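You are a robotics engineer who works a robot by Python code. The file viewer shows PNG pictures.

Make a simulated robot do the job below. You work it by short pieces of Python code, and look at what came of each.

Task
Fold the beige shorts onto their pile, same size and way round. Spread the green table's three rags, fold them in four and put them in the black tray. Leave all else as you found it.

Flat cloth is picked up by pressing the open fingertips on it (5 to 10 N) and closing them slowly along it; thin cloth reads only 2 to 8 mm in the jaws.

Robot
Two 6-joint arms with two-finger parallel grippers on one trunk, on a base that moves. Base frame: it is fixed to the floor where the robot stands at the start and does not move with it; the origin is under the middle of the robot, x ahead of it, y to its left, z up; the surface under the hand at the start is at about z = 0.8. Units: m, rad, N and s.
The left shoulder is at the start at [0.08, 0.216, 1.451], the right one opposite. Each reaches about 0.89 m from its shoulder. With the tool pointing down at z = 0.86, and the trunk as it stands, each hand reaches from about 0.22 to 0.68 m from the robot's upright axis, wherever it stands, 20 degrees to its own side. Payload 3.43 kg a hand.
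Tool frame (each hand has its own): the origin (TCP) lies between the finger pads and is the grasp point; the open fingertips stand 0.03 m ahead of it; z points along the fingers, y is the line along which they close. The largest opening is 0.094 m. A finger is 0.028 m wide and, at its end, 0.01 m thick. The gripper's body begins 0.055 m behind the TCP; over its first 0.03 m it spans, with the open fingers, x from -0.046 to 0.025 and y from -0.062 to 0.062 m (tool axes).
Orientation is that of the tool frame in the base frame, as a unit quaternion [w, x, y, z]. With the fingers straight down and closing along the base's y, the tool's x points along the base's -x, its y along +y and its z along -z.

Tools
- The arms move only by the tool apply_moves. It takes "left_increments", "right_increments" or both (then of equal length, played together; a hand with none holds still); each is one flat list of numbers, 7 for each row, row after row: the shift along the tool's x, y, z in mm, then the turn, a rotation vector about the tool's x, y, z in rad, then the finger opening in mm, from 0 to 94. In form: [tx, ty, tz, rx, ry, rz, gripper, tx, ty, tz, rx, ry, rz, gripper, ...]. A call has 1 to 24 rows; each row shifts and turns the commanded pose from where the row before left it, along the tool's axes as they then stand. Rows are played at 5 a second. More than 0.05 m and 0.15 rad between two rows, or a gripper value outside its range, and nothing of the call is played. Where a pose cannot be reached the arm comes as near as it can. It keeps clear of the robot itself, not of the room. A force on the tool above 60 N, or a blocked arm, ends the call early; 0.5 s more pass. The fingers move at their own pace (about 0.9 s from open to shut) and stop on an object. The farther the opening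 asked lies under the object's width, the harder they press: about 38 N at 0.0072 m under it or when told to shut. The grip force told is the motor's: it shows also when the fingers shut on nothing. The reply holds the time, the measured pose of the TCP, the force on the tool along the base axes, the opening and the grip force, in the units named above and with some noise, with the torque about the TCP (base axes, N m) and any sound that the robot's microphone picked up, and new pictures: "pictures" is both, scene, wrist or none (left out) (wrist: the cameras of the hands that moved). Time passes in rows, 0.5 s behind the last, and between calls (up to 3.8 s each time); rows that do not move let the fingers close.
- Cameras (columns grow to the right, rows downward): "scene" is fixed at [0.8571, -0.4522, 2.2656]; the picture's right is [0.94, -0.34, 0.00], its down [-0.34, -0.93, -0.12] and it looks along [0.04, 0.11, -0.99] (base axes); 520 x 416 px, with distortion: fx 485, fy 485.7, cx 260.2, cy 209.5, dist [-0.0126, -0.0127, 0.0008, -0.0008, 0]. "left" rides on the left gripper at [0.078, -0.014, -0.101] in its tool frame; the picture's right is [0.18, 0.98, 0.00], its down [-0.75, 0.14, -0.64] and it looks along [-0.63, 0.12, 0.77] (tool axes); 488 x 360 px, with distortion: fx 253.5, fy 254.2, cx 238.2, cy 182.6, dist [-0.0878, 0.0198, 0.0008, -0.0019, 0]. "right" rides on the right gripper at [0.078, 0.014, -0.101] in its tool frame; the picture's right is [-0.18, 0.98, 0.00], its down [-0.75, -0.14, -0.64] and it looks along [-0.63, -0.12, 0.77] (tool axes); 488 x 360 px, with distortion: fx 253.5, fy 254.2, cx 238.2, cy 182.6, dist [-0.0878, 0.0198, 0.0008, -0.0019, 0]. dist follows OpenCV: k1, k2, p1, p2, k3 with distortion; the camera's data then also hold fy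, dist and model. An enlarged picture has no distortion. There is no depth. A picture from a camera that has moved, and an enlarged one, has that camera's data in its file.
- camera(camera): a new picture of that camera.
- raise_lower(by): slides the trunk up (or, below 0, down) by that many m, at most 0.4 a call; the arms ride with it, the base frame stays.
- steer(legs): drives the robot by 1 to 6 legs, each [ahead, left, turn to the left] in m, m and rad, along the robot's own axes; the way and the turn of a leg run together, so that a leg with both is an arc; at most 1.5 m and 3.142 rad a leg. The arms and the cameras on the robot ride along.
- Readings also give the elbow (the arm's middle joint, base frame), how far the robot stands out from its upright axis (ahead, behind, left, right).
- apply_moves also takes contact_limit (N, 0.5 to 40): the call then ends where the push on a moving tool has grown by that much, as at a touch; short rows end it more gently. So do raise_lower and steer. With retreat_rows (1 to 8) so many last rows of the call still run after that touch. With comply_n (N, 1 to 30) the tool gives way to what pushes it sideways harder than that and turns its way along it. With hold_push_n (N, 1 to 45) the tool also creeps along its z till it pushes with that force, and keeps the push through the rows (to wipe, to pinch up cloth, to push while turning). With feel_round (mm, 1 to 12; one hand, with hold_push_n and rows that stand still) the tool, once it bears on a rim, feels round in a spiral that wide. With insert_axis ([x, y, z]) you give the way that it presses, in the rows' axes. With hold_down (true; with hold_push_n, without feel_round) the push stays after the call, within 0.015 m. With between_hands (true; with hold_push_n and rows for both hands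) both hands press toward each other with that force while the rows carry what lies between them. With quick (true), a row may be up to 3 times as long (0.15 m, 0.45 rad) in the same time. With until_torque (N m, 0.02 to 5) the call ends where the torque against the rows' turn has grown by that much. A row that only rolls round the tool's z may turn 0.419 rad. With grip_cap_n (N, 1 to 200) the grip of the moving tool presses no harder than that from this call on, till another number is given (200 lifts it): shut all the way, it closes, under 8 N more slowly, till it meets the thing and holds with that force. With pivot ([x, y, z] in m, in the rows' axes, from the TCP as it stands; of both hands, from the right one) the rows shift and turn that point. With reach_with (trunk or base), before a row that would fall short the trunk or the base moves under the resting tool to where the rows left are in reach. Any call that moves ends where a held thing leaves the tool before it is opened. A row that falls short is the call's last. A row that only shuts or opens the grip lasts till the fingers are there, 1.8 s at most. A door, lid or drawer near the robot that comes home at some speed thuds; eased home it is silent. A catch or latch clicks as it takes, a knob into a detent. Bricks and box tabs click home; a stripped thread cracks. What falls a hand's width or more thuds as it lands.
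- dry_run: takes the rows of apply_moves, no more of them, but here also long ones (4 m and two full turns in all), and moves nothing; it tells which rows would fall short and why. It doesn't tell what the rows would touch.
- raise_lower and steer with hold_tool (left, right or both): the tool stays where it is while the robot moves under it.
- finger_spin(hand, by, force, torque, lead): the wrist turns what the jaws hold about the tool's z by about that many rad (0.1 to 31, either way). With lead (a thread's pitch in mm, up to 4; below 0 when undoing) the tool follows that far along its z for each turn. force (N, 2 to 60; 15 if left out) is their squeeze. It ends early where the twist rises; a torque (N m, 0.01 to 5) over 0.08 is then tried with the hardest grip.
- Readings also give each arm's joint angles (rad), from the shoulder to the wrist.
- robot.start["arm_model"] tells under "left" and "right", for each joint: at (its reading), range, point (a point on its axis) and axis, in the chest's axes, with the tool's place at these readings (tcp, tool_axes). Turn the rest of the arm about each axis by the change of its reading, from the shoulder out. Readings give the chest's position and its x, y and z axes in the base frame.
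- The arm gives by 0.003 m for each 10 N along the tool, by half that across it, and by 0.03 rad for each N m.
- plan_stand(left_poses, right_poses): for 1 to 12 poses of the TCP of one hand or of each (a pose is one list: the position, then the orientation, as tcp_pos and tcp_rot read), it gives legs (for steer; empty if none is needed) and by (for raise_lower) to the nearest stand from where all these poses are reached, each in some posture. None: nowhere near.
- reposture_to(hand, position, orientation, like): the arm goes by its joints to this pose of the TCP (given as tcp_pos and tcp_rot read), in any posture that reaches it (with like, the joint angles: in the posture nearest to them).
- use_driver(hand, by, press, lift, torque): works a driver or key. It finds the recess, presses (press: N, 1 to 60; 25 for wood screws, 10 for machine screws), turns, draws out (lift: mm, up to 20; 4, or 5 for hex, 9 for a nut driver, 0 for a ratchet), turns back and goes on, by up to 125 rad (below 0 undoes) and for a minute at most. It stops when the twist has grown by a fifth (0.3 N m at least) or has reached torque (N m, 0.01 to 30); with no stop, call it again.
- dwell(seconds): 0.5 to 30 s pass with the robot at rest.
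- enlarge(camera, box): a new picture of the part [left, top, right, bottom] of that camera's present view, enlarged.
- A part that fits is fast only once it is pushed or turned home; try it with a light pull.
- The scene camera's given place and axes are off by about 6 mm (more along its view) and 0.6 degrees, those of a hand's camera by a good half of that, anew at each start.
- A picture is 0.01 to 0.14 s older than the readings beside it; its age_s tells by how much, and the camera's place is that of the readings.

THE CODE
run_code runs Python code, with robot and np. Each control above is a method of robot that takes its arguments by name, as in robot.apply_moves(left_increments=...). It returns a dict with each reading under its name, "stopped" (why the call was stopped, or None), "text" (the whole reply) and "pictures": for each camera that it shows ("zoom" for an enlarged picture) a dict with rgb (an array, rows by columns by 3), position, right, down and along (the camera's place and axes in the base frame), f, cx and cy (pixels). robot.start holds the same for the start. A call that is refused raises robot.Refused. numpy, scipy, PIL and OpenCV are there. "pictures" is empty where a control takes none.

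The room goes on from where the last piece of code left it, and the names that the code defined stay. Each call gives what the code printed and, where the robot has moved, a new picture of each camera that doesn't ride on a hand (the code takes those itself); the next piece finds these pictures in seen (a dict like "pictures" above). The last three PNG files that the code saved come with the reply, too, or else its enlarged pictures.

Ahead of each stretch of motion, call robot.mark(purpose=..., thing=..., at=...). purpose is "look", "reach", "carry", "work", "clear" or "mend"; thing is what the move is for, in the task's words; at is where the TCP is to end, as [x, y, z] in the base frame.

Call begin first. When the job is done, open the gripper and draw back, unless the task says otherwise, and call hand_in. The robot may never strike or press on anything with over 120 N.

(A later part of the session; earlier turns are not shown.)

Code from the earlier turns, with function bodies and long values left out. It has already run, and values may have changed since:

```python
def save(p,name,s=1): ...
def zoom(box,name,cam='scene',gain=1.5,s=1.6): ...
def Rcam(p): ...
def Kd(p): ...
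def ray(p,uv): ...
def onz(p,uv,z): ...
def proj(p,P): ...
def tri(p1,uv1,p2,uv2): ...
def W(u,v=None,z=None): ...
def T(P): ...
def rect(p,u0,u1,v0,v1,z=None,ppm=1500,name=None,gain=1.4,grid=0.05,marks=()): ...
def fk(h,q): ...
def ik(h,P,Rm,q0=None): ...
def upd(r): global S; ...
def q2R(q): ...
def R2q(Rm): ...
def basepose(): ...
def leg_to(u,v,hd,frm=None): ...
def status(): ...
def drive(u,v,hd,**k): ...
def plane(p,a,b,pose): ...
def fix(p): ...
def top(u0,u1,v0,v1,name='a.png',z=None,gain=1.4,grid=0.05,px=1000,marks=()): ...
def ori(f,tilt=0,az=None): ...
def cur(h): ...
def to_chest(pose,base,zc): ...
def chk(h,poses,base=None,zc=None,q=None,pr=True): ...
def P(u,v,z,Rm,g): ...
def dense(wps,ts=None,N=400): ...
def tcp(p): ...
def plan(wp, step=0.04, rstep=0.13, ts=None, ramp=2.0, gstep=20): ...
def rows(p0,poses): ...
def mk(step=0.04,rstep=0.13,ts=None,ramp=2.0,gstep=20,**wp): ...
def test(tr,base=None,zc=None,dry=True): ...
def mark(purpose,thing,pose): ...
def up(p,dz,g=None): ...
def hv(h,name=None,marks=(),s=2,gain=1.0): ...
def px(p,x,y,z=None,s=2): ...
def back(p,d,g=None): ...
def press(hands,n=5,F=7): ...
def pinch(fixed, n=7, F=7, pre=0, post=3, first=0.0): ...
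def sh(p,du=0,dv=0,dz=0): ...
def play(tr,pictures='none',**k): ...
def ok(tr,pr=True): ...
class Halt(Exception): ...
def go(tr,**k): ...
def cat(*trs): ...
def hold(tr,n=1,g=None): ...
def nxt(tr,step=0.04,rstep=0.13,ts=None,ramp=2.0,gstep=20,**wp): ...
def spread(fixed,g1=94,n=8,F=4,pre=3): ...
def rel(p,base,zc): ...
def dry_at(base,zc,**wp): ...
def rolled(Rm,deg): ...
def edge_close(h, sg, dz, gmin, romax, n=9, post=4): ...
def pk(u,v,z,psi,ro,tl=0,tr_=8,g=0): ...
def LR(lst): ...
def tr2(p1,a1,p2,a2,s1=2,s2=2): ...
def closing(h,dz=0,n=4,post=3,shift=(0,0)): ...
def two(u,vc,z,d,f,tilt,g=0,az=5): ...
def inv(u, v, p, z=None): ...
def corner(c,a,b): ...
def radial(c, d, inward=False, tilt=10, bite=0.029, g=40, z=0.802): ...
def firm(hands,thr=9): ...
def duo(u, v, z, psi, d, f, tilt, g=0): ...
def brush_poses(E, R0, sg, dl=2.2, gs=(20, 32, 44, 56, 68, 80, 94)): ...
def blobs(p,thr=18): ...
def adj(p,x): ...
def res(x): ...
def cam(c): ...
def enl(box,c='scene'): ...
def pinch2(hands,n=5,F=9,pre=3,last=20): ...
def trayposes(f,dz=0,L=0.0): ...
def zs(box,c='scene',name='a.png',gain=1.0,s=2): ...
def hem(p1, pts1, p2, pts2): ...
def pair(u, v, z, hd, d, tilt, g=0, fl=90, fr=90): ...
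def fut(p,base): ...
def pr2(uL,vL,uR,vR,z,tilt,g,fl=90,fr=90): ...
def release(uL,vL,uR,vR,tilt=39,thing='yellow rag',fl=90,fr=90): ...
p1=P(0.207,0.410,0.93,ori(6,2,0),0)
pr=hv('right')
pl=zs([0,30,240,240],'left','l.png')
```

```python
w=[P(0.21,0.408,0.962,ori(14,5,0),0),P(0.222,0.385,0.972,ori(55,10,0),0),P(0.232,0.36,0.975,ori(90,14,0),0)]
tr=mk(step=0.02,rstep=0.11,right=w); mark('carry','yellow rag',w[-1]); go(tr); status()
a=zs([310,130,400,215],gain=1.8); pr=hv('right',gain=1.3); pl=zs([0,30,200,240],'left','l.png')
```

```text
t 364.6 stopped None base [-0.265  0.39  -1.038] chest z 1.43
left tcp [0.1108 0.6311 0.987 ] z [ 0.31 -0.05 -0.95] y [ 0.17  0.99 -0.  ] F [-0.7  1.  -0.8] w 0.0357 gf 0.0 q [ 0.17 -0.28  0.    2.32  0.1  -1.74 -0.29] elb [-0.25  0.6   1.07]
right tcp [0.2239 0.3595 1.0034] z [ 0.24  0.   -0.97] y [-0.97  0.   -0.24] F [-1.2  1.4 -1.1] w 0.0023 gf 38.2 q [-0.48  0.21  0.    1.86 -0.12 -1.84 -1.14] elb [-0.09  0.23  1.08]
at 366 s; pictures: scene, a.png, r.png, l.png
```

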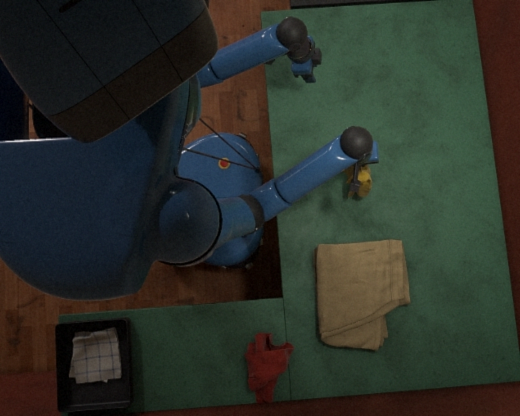

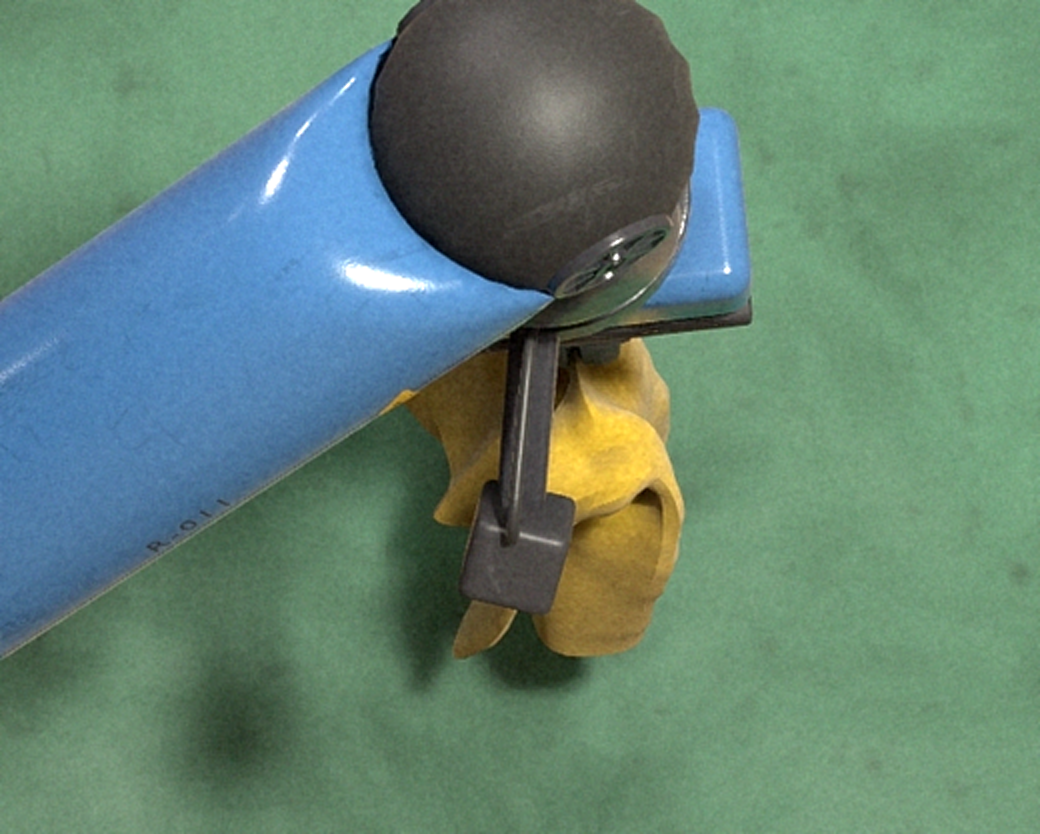

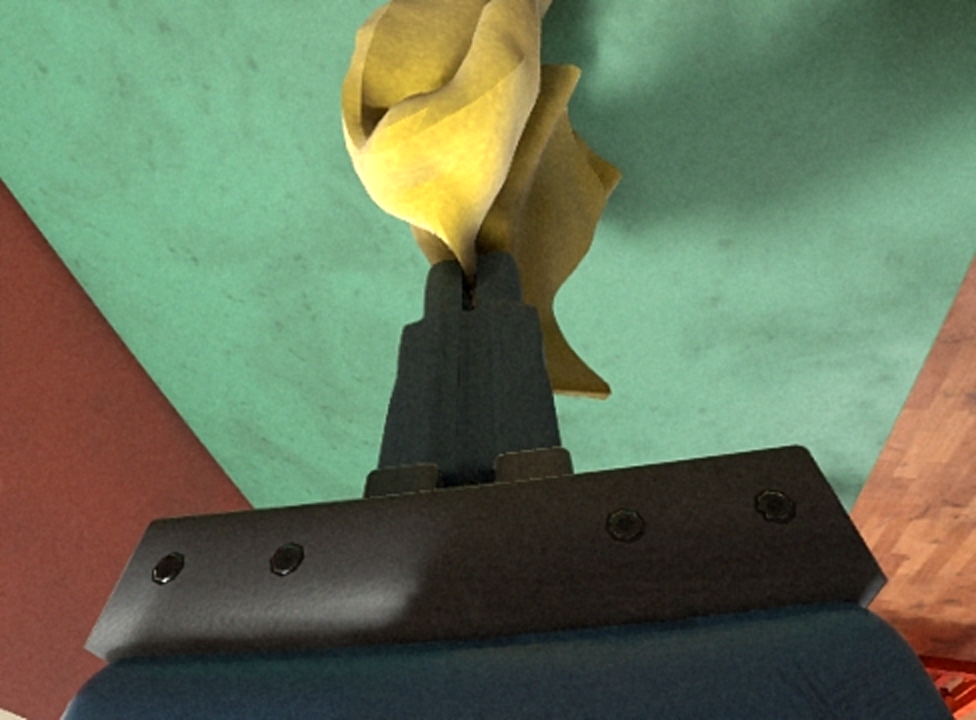

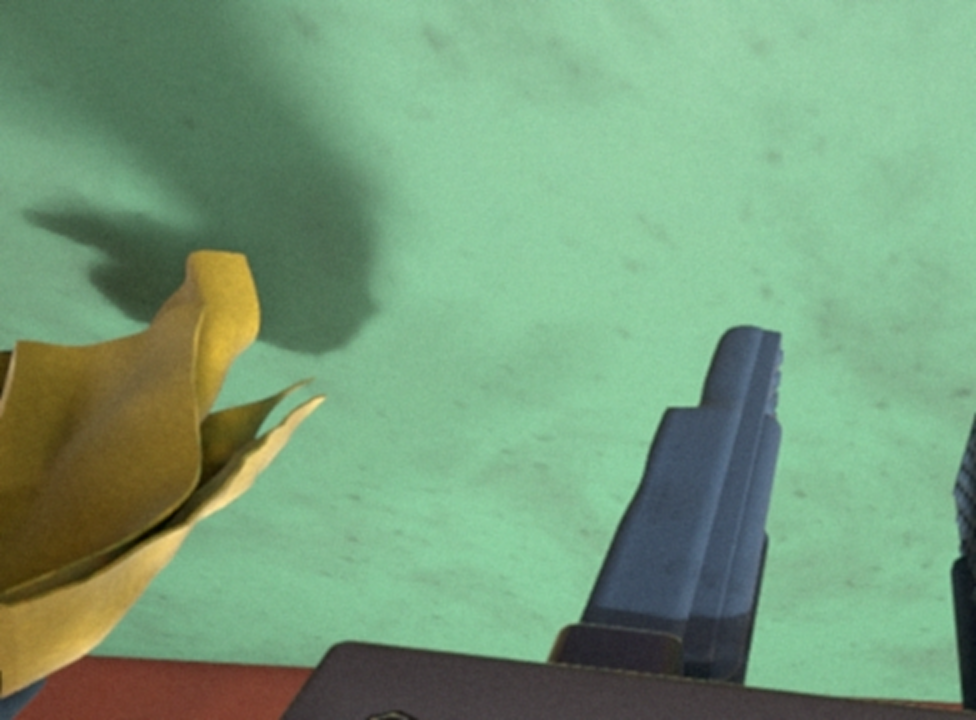

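```python
w=[P(0.30,0.375,0.975,ori(90,17,0),0),P(0.345,0.385,0.962,ori(90,20,0),0),P(0.325,0.385,0.942,ori(90,23,0),0),P(0.265,0.385,0.922,ori(90,27,0),0),P(0.205,0.385,0.885,ori(90,32,0),0),P(0.165,0.385,0.845,ori(90,36,0),0),P(0.14,0.385,0.817,ori(90,38,0),0)]
tr=mk(step=0.024,right=w); mark('work','yellow rag',w[-1]); go(tr); status()
top(0.05,0.40,0.21,0.56,'a.png',gain=1.3); pr=hv('right',gain=1.0); pl=zs([0,0,220,180],'left','l.png')
```

```text
t 370.0 stopped None base [-0.265  0.39  -1.038] chest z 1.43
left tcp [0.1108 0.6311 0.987 ] z [ 0.31 -0.05 -0.95] y [0.16 0.99 0.  ] F [-0.4  0.9 -0.7] w 0.0357 gf 0.1 q [ 0.17 -0.28  0.    2.32  0.1  -1.74 -0.29] elb [-0.25  0.6   1.07]
right tcp [0.1218 0.3852 0.8413] z [ 0.61 -0.   -0.79] y [-0.79 -0.   -0.61] F [ 0.9 -1.6  0.8] w 0.0023 gf 37.8 q [-0.86 -0.18  0.    1.67 -0.54 -1.08 -0.57] elb [-0.21  0.15  1.07]
at 370 s; pictures: scene, a.png, r.png, l.png
```

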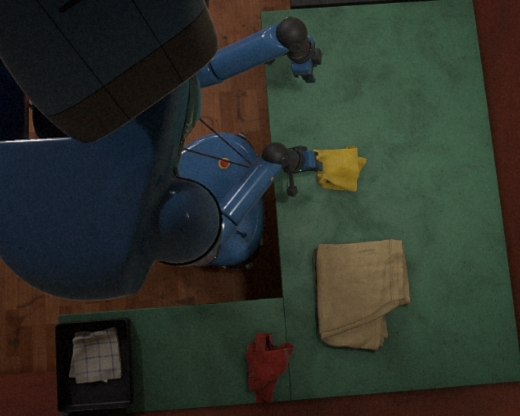

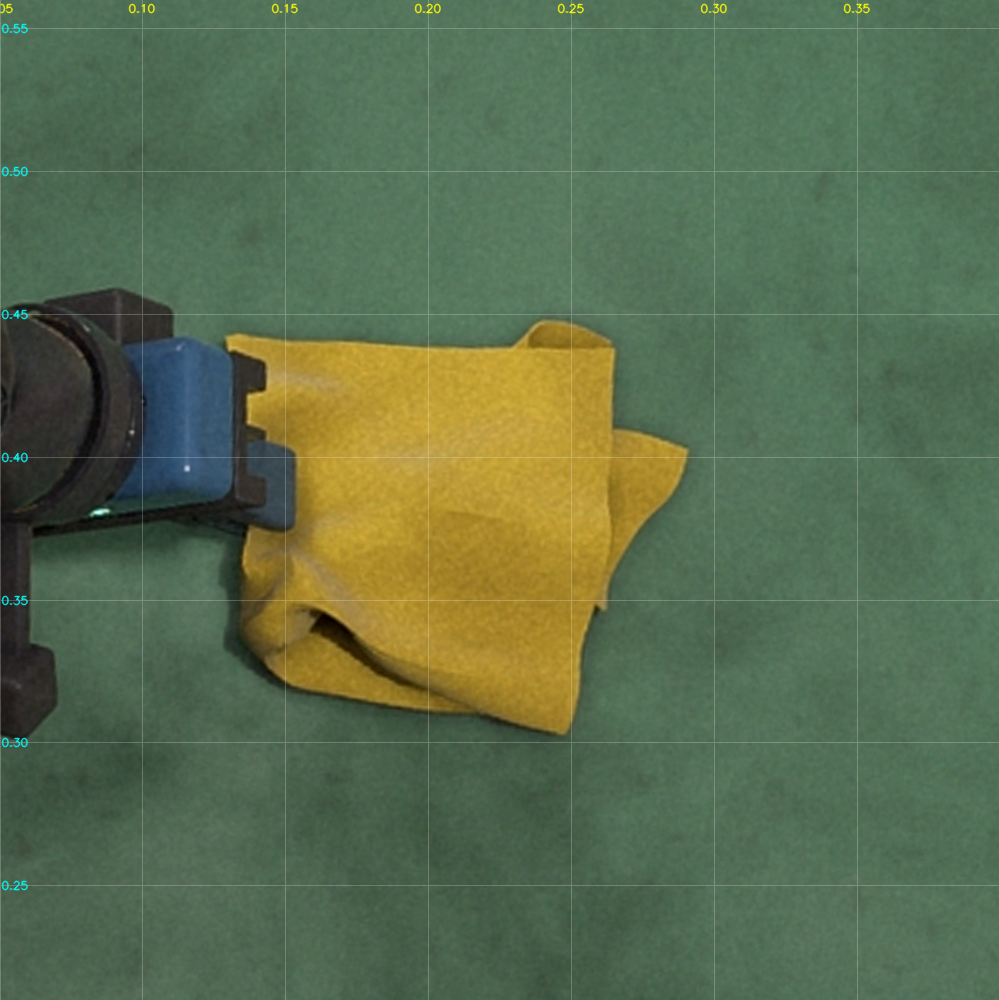

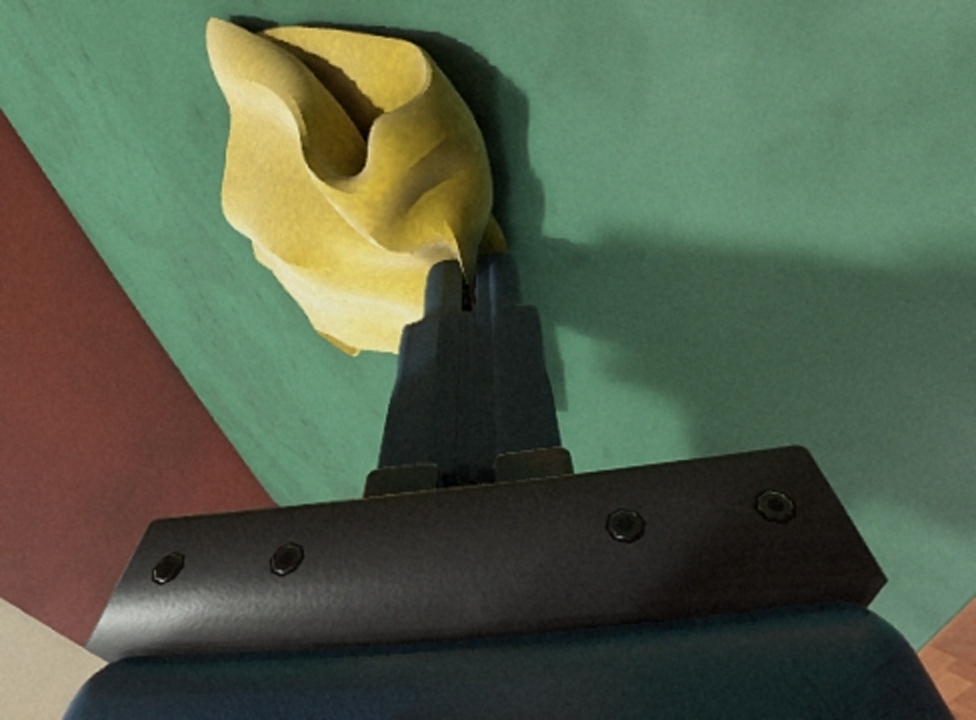

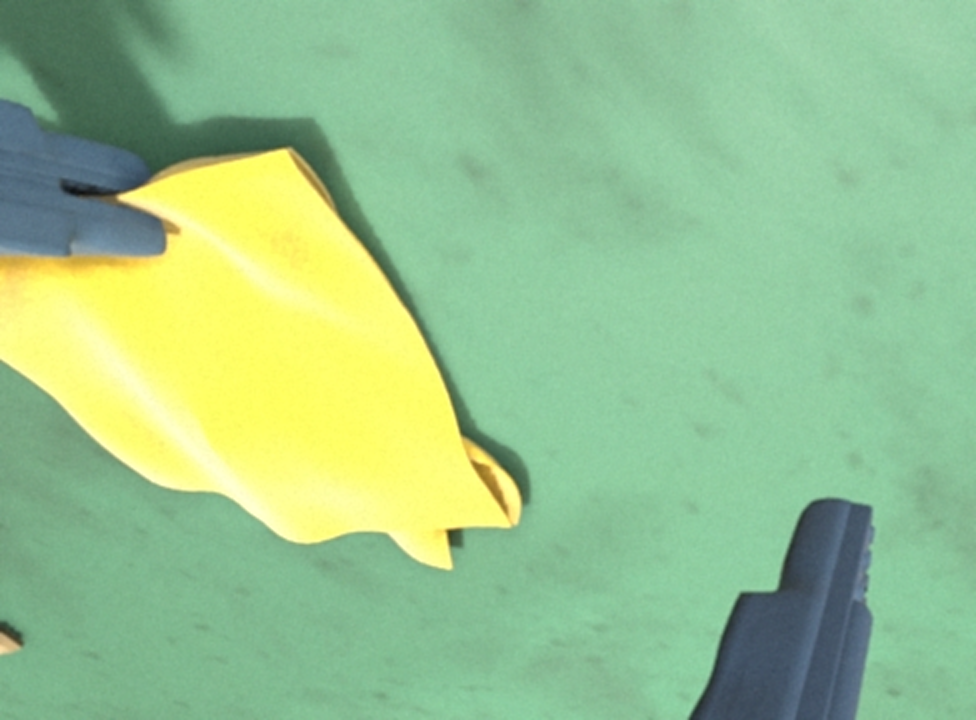

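```python
a=zs([310,135,380,200],gain=1.7); zl=zs([30,60,150,160],'left','l.png',0.9); zr=zs([80,0,270,190],'right','r.png',1.3)
```

```text
at 370 s; pictures: a.png, l.png, r.png
```

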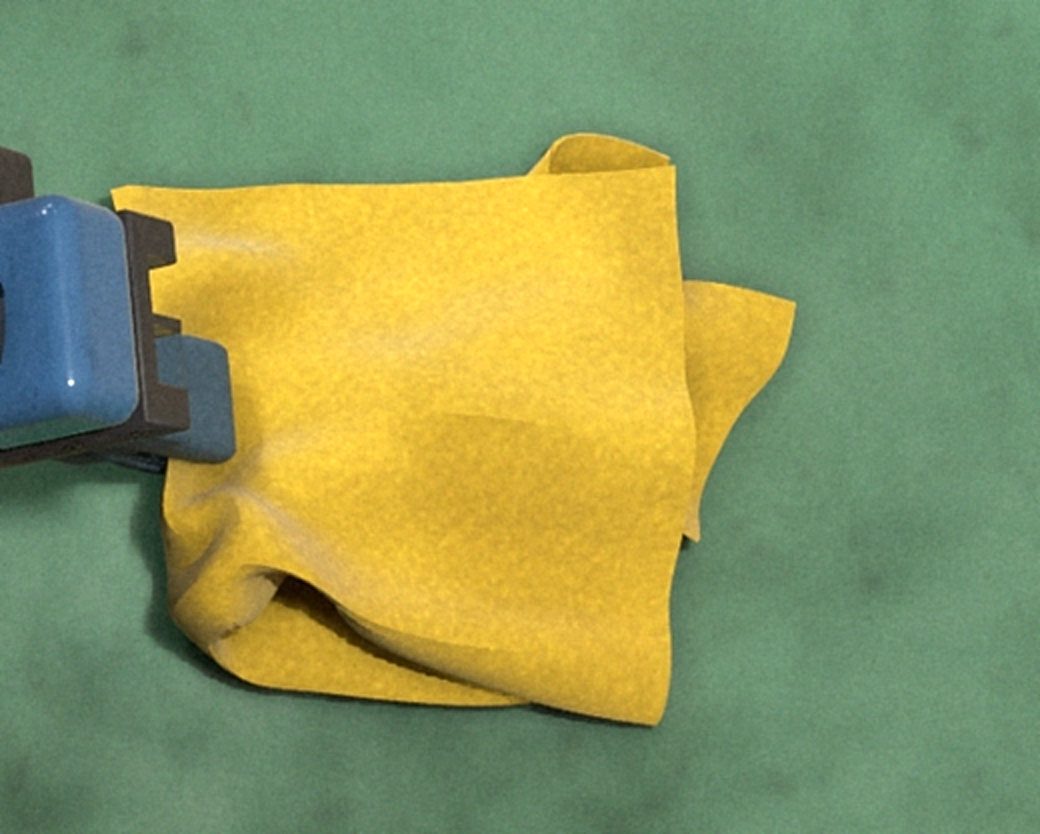

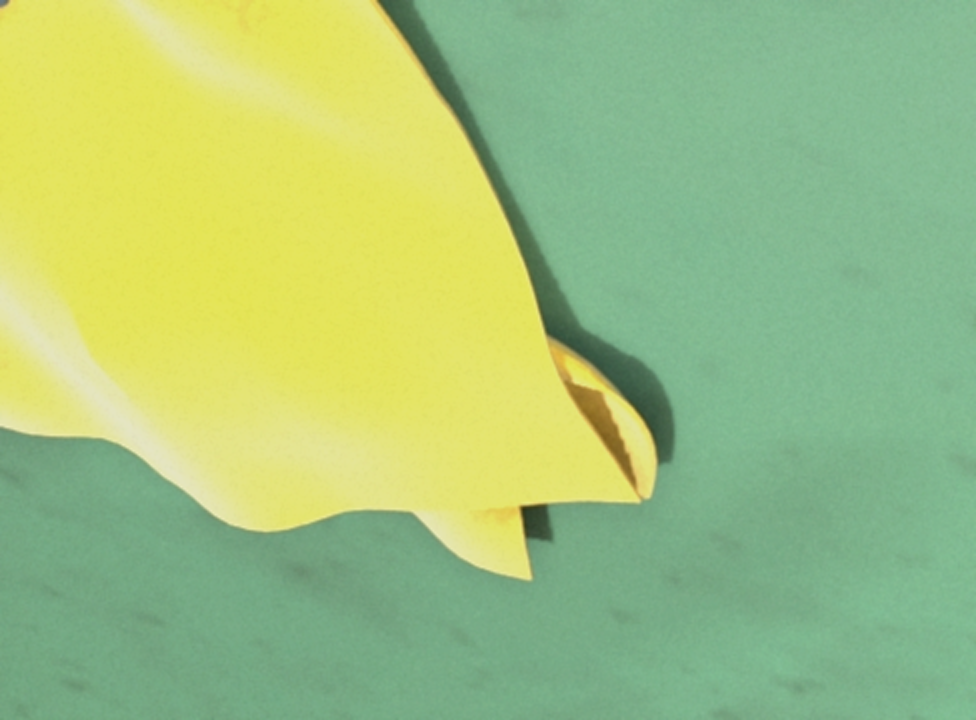

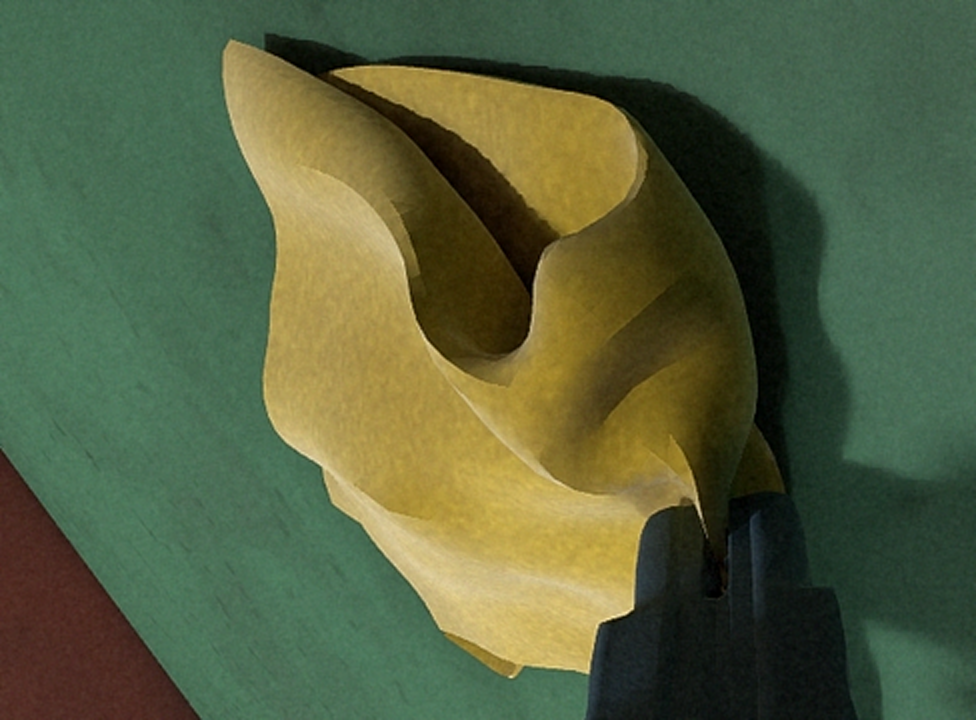

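```python
print('top',tr2(a,(675,167),zl,(640,501)),tr2(zr,(520,666),zl,(640,501)))
print('curl tip',tr2(a,(668,158),zl,(650,497)),tr2(zr,(513,678),zl,(650,497)))
print('protr',tr2(a,(795,303),zl,(531,579)))
print('fold corner',tr2(a,(657,723),zr,(232,42)))
print('ridge end',tr2(a,(113,190),pl,(288,149)))
print('hump',tr2(a,(694,450),zl,(265,531)),tr2(zr,(275,430),zl,(265,531)))
```

```text
top (array([0.2638, 0.4361, 0.8043]), np.float64(0.0021)) (array([0.2487, 0.4447, 0.8067]), np.float64(0.0164))
curl tip (array([0.2625, 0.4386, 0.804 ]), np.float64(0.0018)) (array([0.2482, 0.4472, 0.8084]), np.float64(0.0127))
protr (array([0.2888, 0.4005, 0.8059]), np.float64(0.0023))
fold corner (array([0.247 , 0.3015, 0.8042]), np.float64(0.0025))
ridge end (array([0.1271, 0.4397, 0.8071]), np.float64(0.004))
hump (array([0.2586, 0.3647, 0.8213]), np.float64(0.0002)) (array([0.2575, 0.3663, 0.8244]), np.float64(0.0032))
at 370 s; pictures: none, as the robot has not moved
```

```python
Rw=[P(0.139,0.385,0.819,ori(90,37,0),12),P(0.118,0.383,0.82,ori(90,33,0),22),P(0.098,0.36,0.85,ori(88,25,0),28),P(0.11,0.29,0.90,ori(70,16,0),32),P(0.14,0.25,0.93,ori(50,14,20),32)]
Lw=[P(0.128,0.62,0.96,ori(-10,18,-10),36),P(0.15,0.59,0.955,ori(-11,16,-10),35),P(0.19,0.53,0.935,ori(-12,12,-10),34),P(0.25,0.44,0.895,ori(-15,5,-10),32),P(0.281,0.392,0.852,ori(-17,0),30)]
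tr=mk(step=0.035,gstep=8,ts=[0,0.1,0.25,0.45,0.75,1],left=Lw,right=Rw); test(tr)
mark('mend','yellow rag',Lw[-1]); go(tr); status()
pl=zs([0,0,488,360],'left','l.png',0.9); pr=hv('right')
```

```text
left 13 rows; ik err 0.0000 margin 0.22 dq 0.16 elbow z 1.07 bad [] q [-0.41  0.45  1.13 -0.   -1.58  0.13]
right 13 rows; ik err 0.0000 margin 0.27 dq 0.10 elbow z 1.07 bad [] q [-0.22 -0.17  2.15  0.04 -1.73 -0.66]
every row is in reach
t 373.5 stopped None base [-0.265  0.39  -1.038] chest z 1.43
left tcp [0.2787 0.3906 0.8813] z [-0.  0. -1.] y [ 0.3   0.95 -0.  ] F [-0.3 -0.1 -0.7] w 0.0296 gf 0.0 q [-0.42  0.46  0.    1.12  0.   -1.58  0.13] elb [-0.01  0.52  1.12]
right tcp [0.1321 0.2466 0.9584] z [ 0.23  0.08 -0.97] y [-0.75  0.65 -0.13] F [-0.7  0.3  0.3] w 0.0302 gf 0.0 q [-0.22 -0.17  0.    2.14  0.04 -1.72 -0.66] elb [-0.22  0.17  1.07]
at 373 s; pictures: scene, l.png, r.png
```

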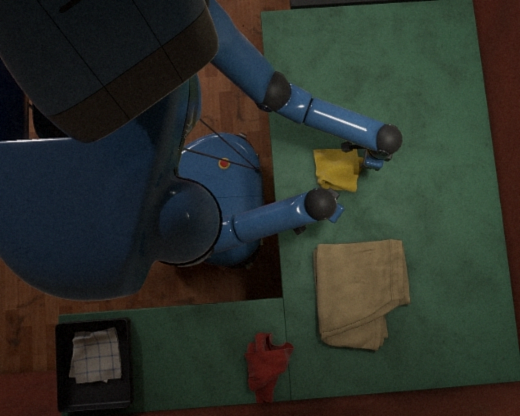

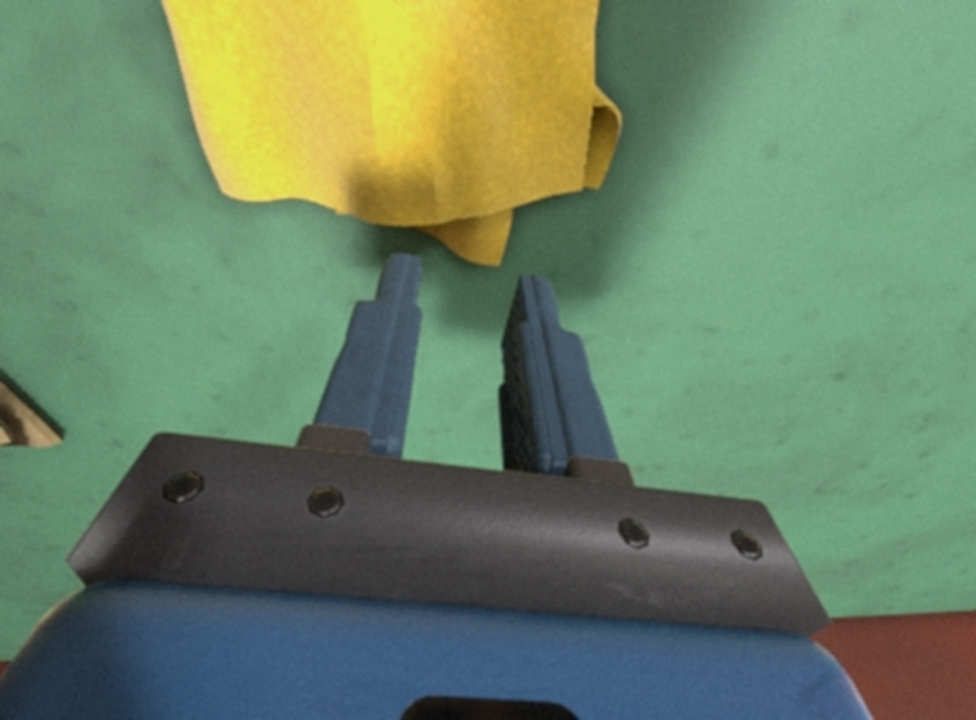

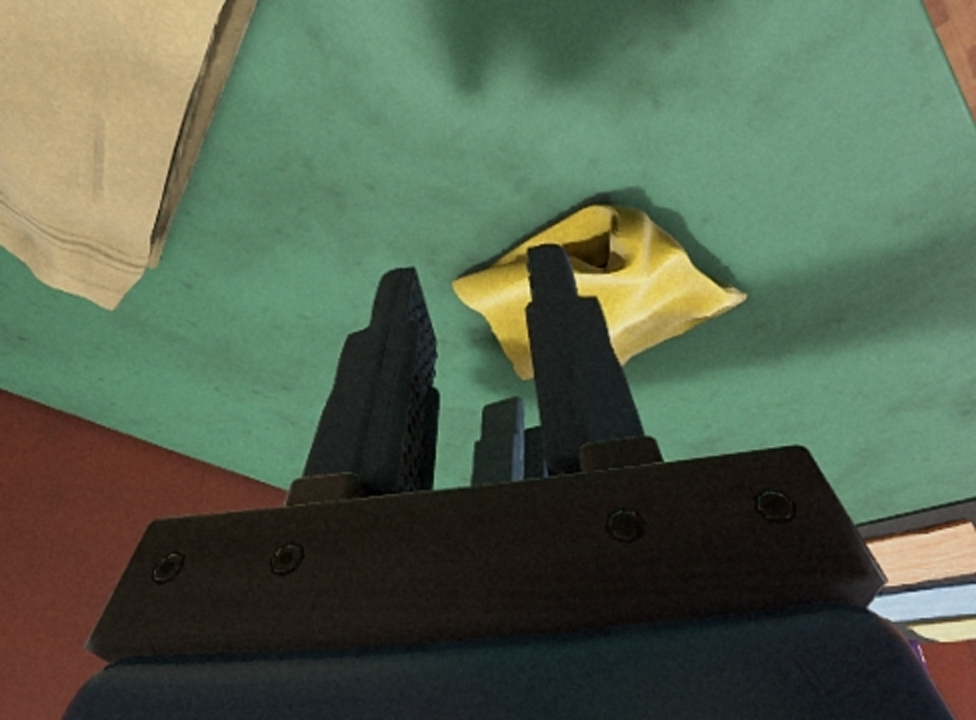

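```python
print(tr2(pl,(500,265),zl,(531,579)),px(pl,513,210,0.806),px(pl,420,228,0.81),px(pl,465,258,0.807),px(pl,470,217,0.815))
g0=P(0.2775,0.389,0.806,ori(-15,0),28)
mark('mend','yellow rag',g0); go(mk(step=0.022,left=[g0]))
pl=zs([150,60,340,200],'left','a.png',0.9)
pinch2(['left'],n=5,F=9,pre=3,last=13); firm(['left'])
pl=zs([150,60,340,200],'left','l.png',0.9); pr=hv('right')
```

```text
(array([0.2836, 0.4037, 0.8094]), np.float64(0.0003)) [0.2638 0.4105 0.806 ] [0.2647 0.3754 0.81  ] [0.2803 0.3902 0.807 ] [0.2609 0.3948 0.815 ]
  >> None {'left': (0.0026, 5.7, [0.2784, 0.3889, 0.8016], [-0.5, -1.5, 8.5])} 382.6
firm {'left': (0.002, 38.1)} 384.4
at 384 s; pictures: scene, a.png, l.png, r.png
```

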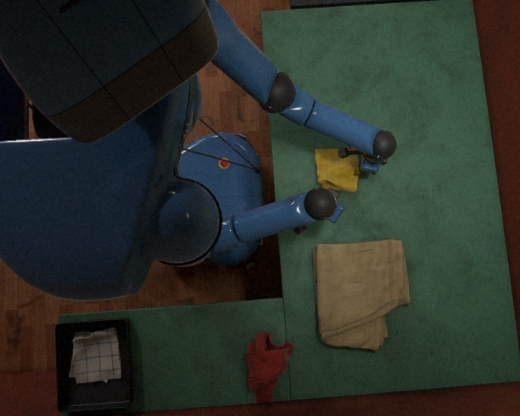

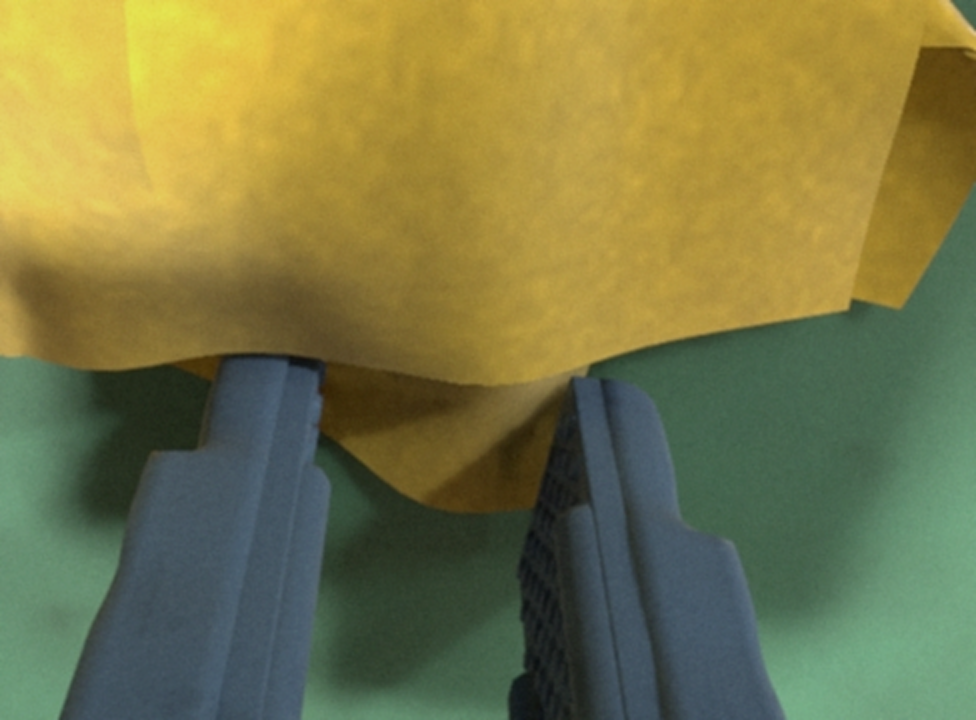

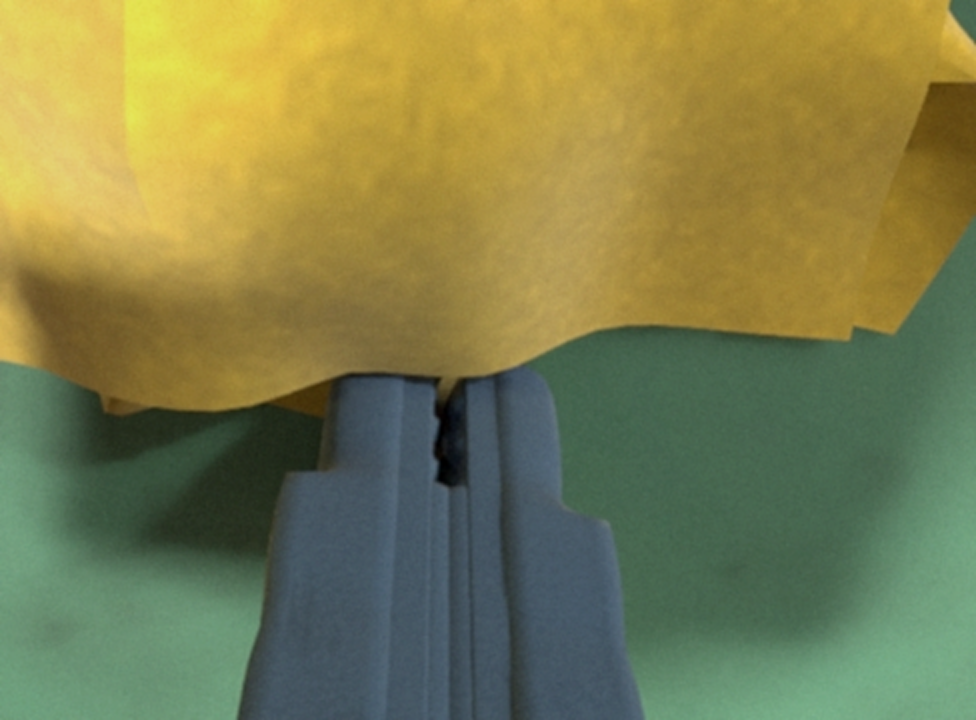

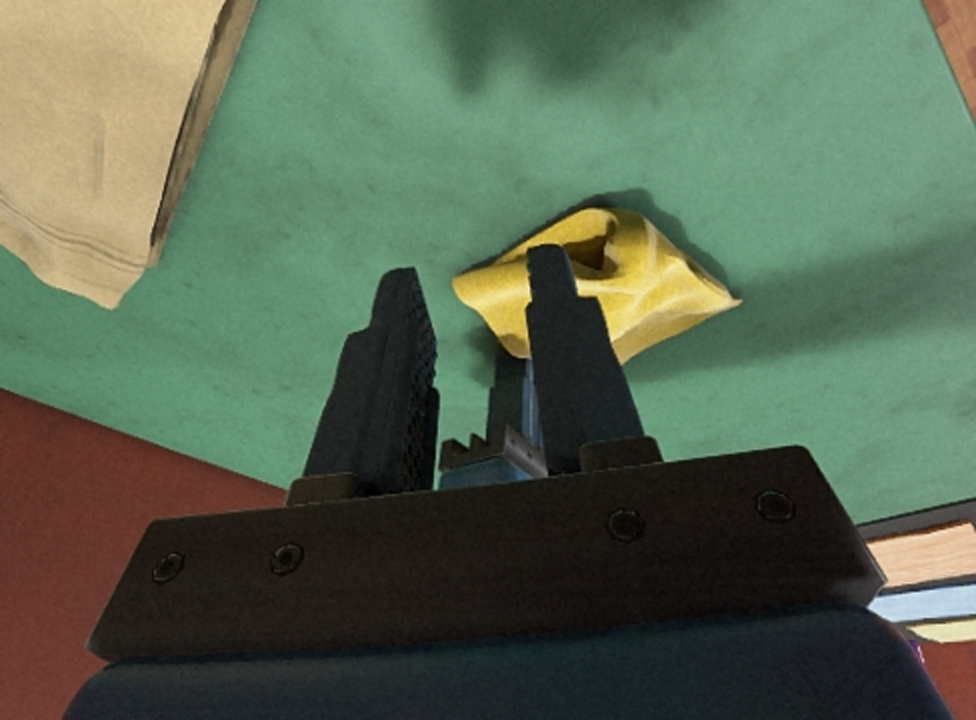

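```python
w=[P(0.285,0.395,0.87,ori(-8,3,0),0),P(0.28,0.42,0.98,ori(30,14,0),0),P(0.28,0.47,1.12,ori(75,30,0),0)]
tr=mk(step=0.04,left=w); test(tr)
mark('mend','yellow rag',w[-1]); go(tr); status()
a=zs([310,70,420,200],gain=1.6); pl=zs([0,0,488,360],'left','l.png',0.9); pr=hv('right')
```

```text
left 15 rows; ik err 0.0000 margin 0.03 dq 0.17 elbow z 1.09 bad [] q [-0.36  0.31  2.17 -0.2  -1.98  1.56]
every row is in reach
t 387.8 stopped None base [-0.265  0.39  -1.038] chest z 1.43
left tcp [0.2643 0.4693 1.1427] z [ 0.5   0.   -0.87] y [-0.84  0.26 -0.48] F [-1.6 -0.2 -0.6] w 0.0017 gf 37.9 q [-0.36  0.31  0.    2.16 -0.2  -1.97  1.56] elb [-0.05  0.55  1.1 ]
right tcp [0.1322 0.2467 0.9584] z [ 0.24  0.08 -0.97] y [-0.75  0.65 -0.13] F [-1.1  1.6 -0.2] w 0.0302 gf 0.0 q [-0.22 -0.17  0.    2.14  0.03 -1.72 -0.66] elb [-0.22  0.17  1.07]
at 389 s; pictures: scene, a.png, l.png, r.png
```

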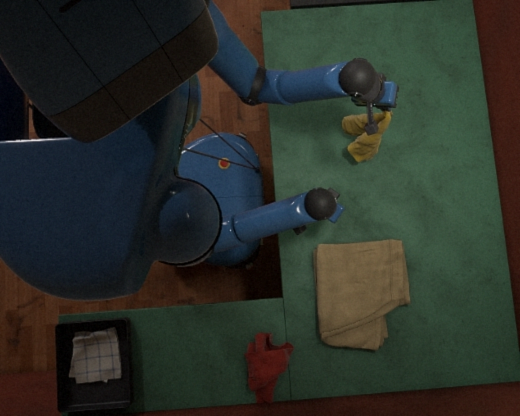

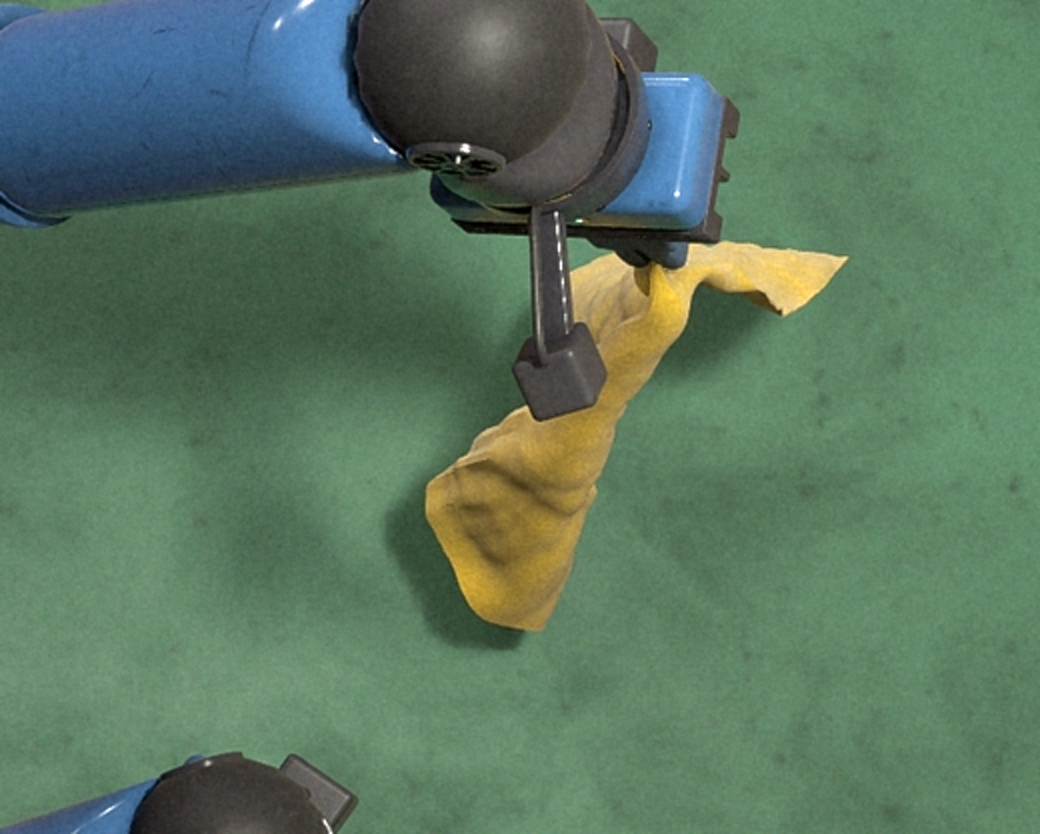

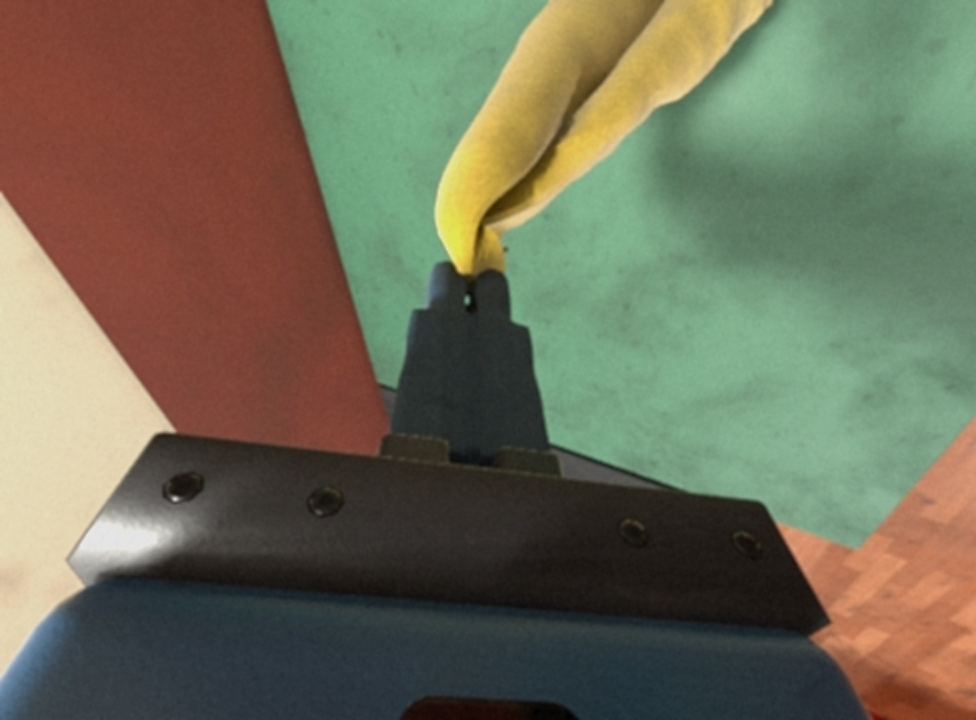

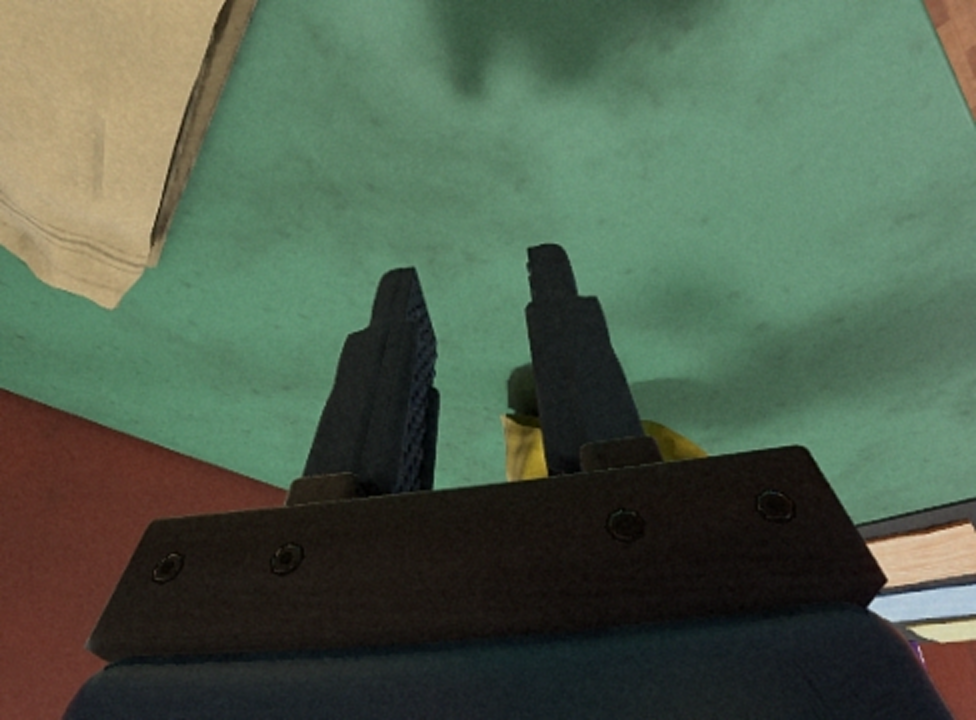

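```python
X,e=tr2(a,(543,628),pr,(503,415)); print(X,e,np.linalg.norm(X-cur('left')[0]))
for z in (0.80,0.83,0.86,0.89): 
    q=px(a,848,257,z); print(z,q,np.linalg.norm(q-cur('left')[0]))
zr=zs([225,165,375,260],'right','r.png',1.6); a2=zs([340,130,385,170],gain=1.8,name='a.png')
```

```text
[0.2798 0.3677 0.8511] 0.0095 0.2843714636197766
0.8 [0.463  0.5457 0.8   ] 0.37403064663524777
0.83 [0.452  0.5367 0.83  ] 0.34144021730541857
0.86 [0.4411 0.5276 0.86  ] 0.3090123176457884
0.89 [0.4301 0.5185 0.89  ] 0.2767107910055754
at 393 s; pictures: r.png, a.png
```

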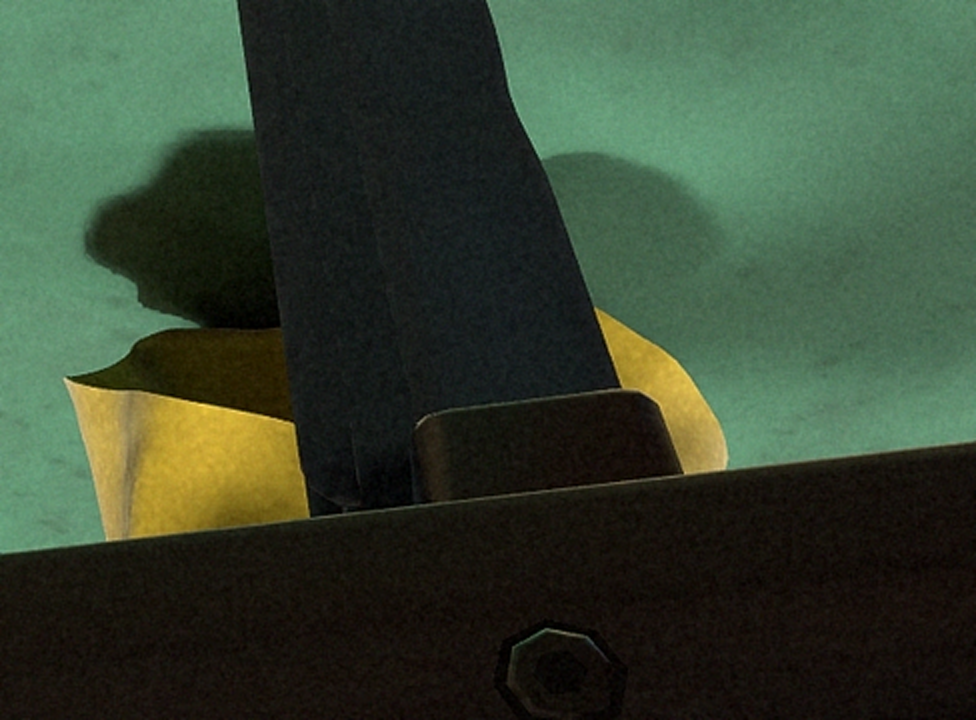

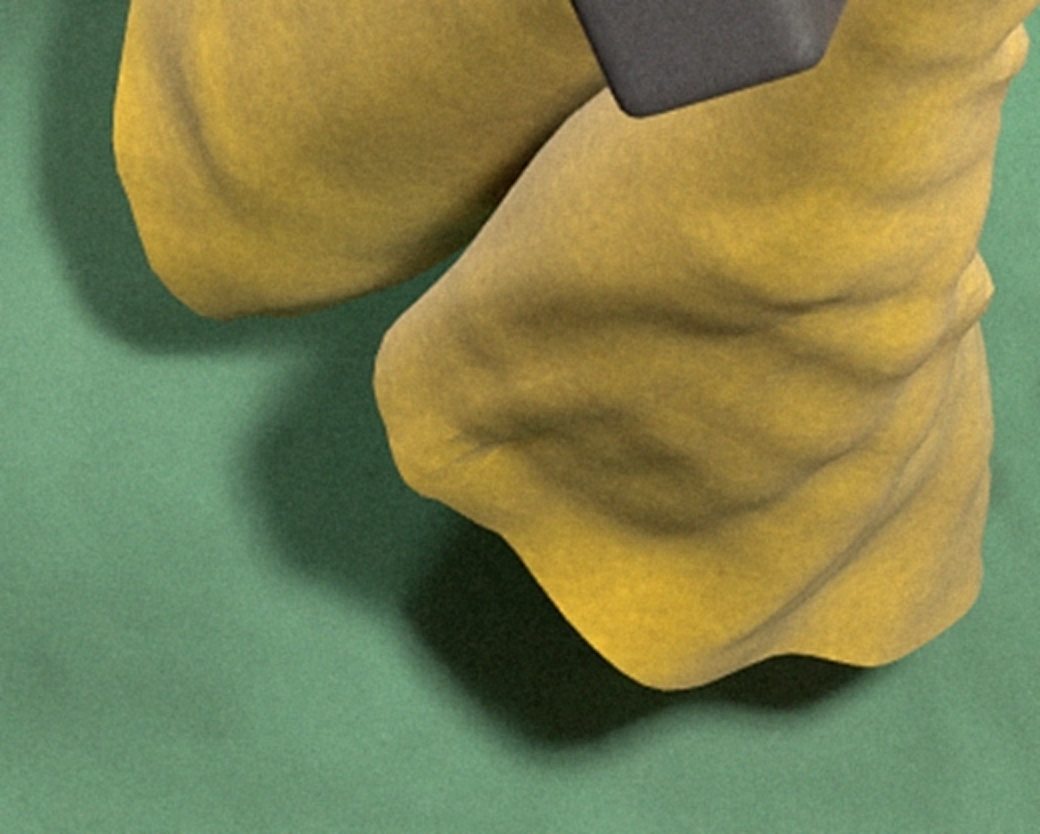

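```python
a=zs([310,70,420,200],gain=1.6); pl=zs([0,0,488,360],'left','l.png',0.9); pr=hv('right')
```

```text
at 393 s; pictures: a.png, l.png, r.png
```

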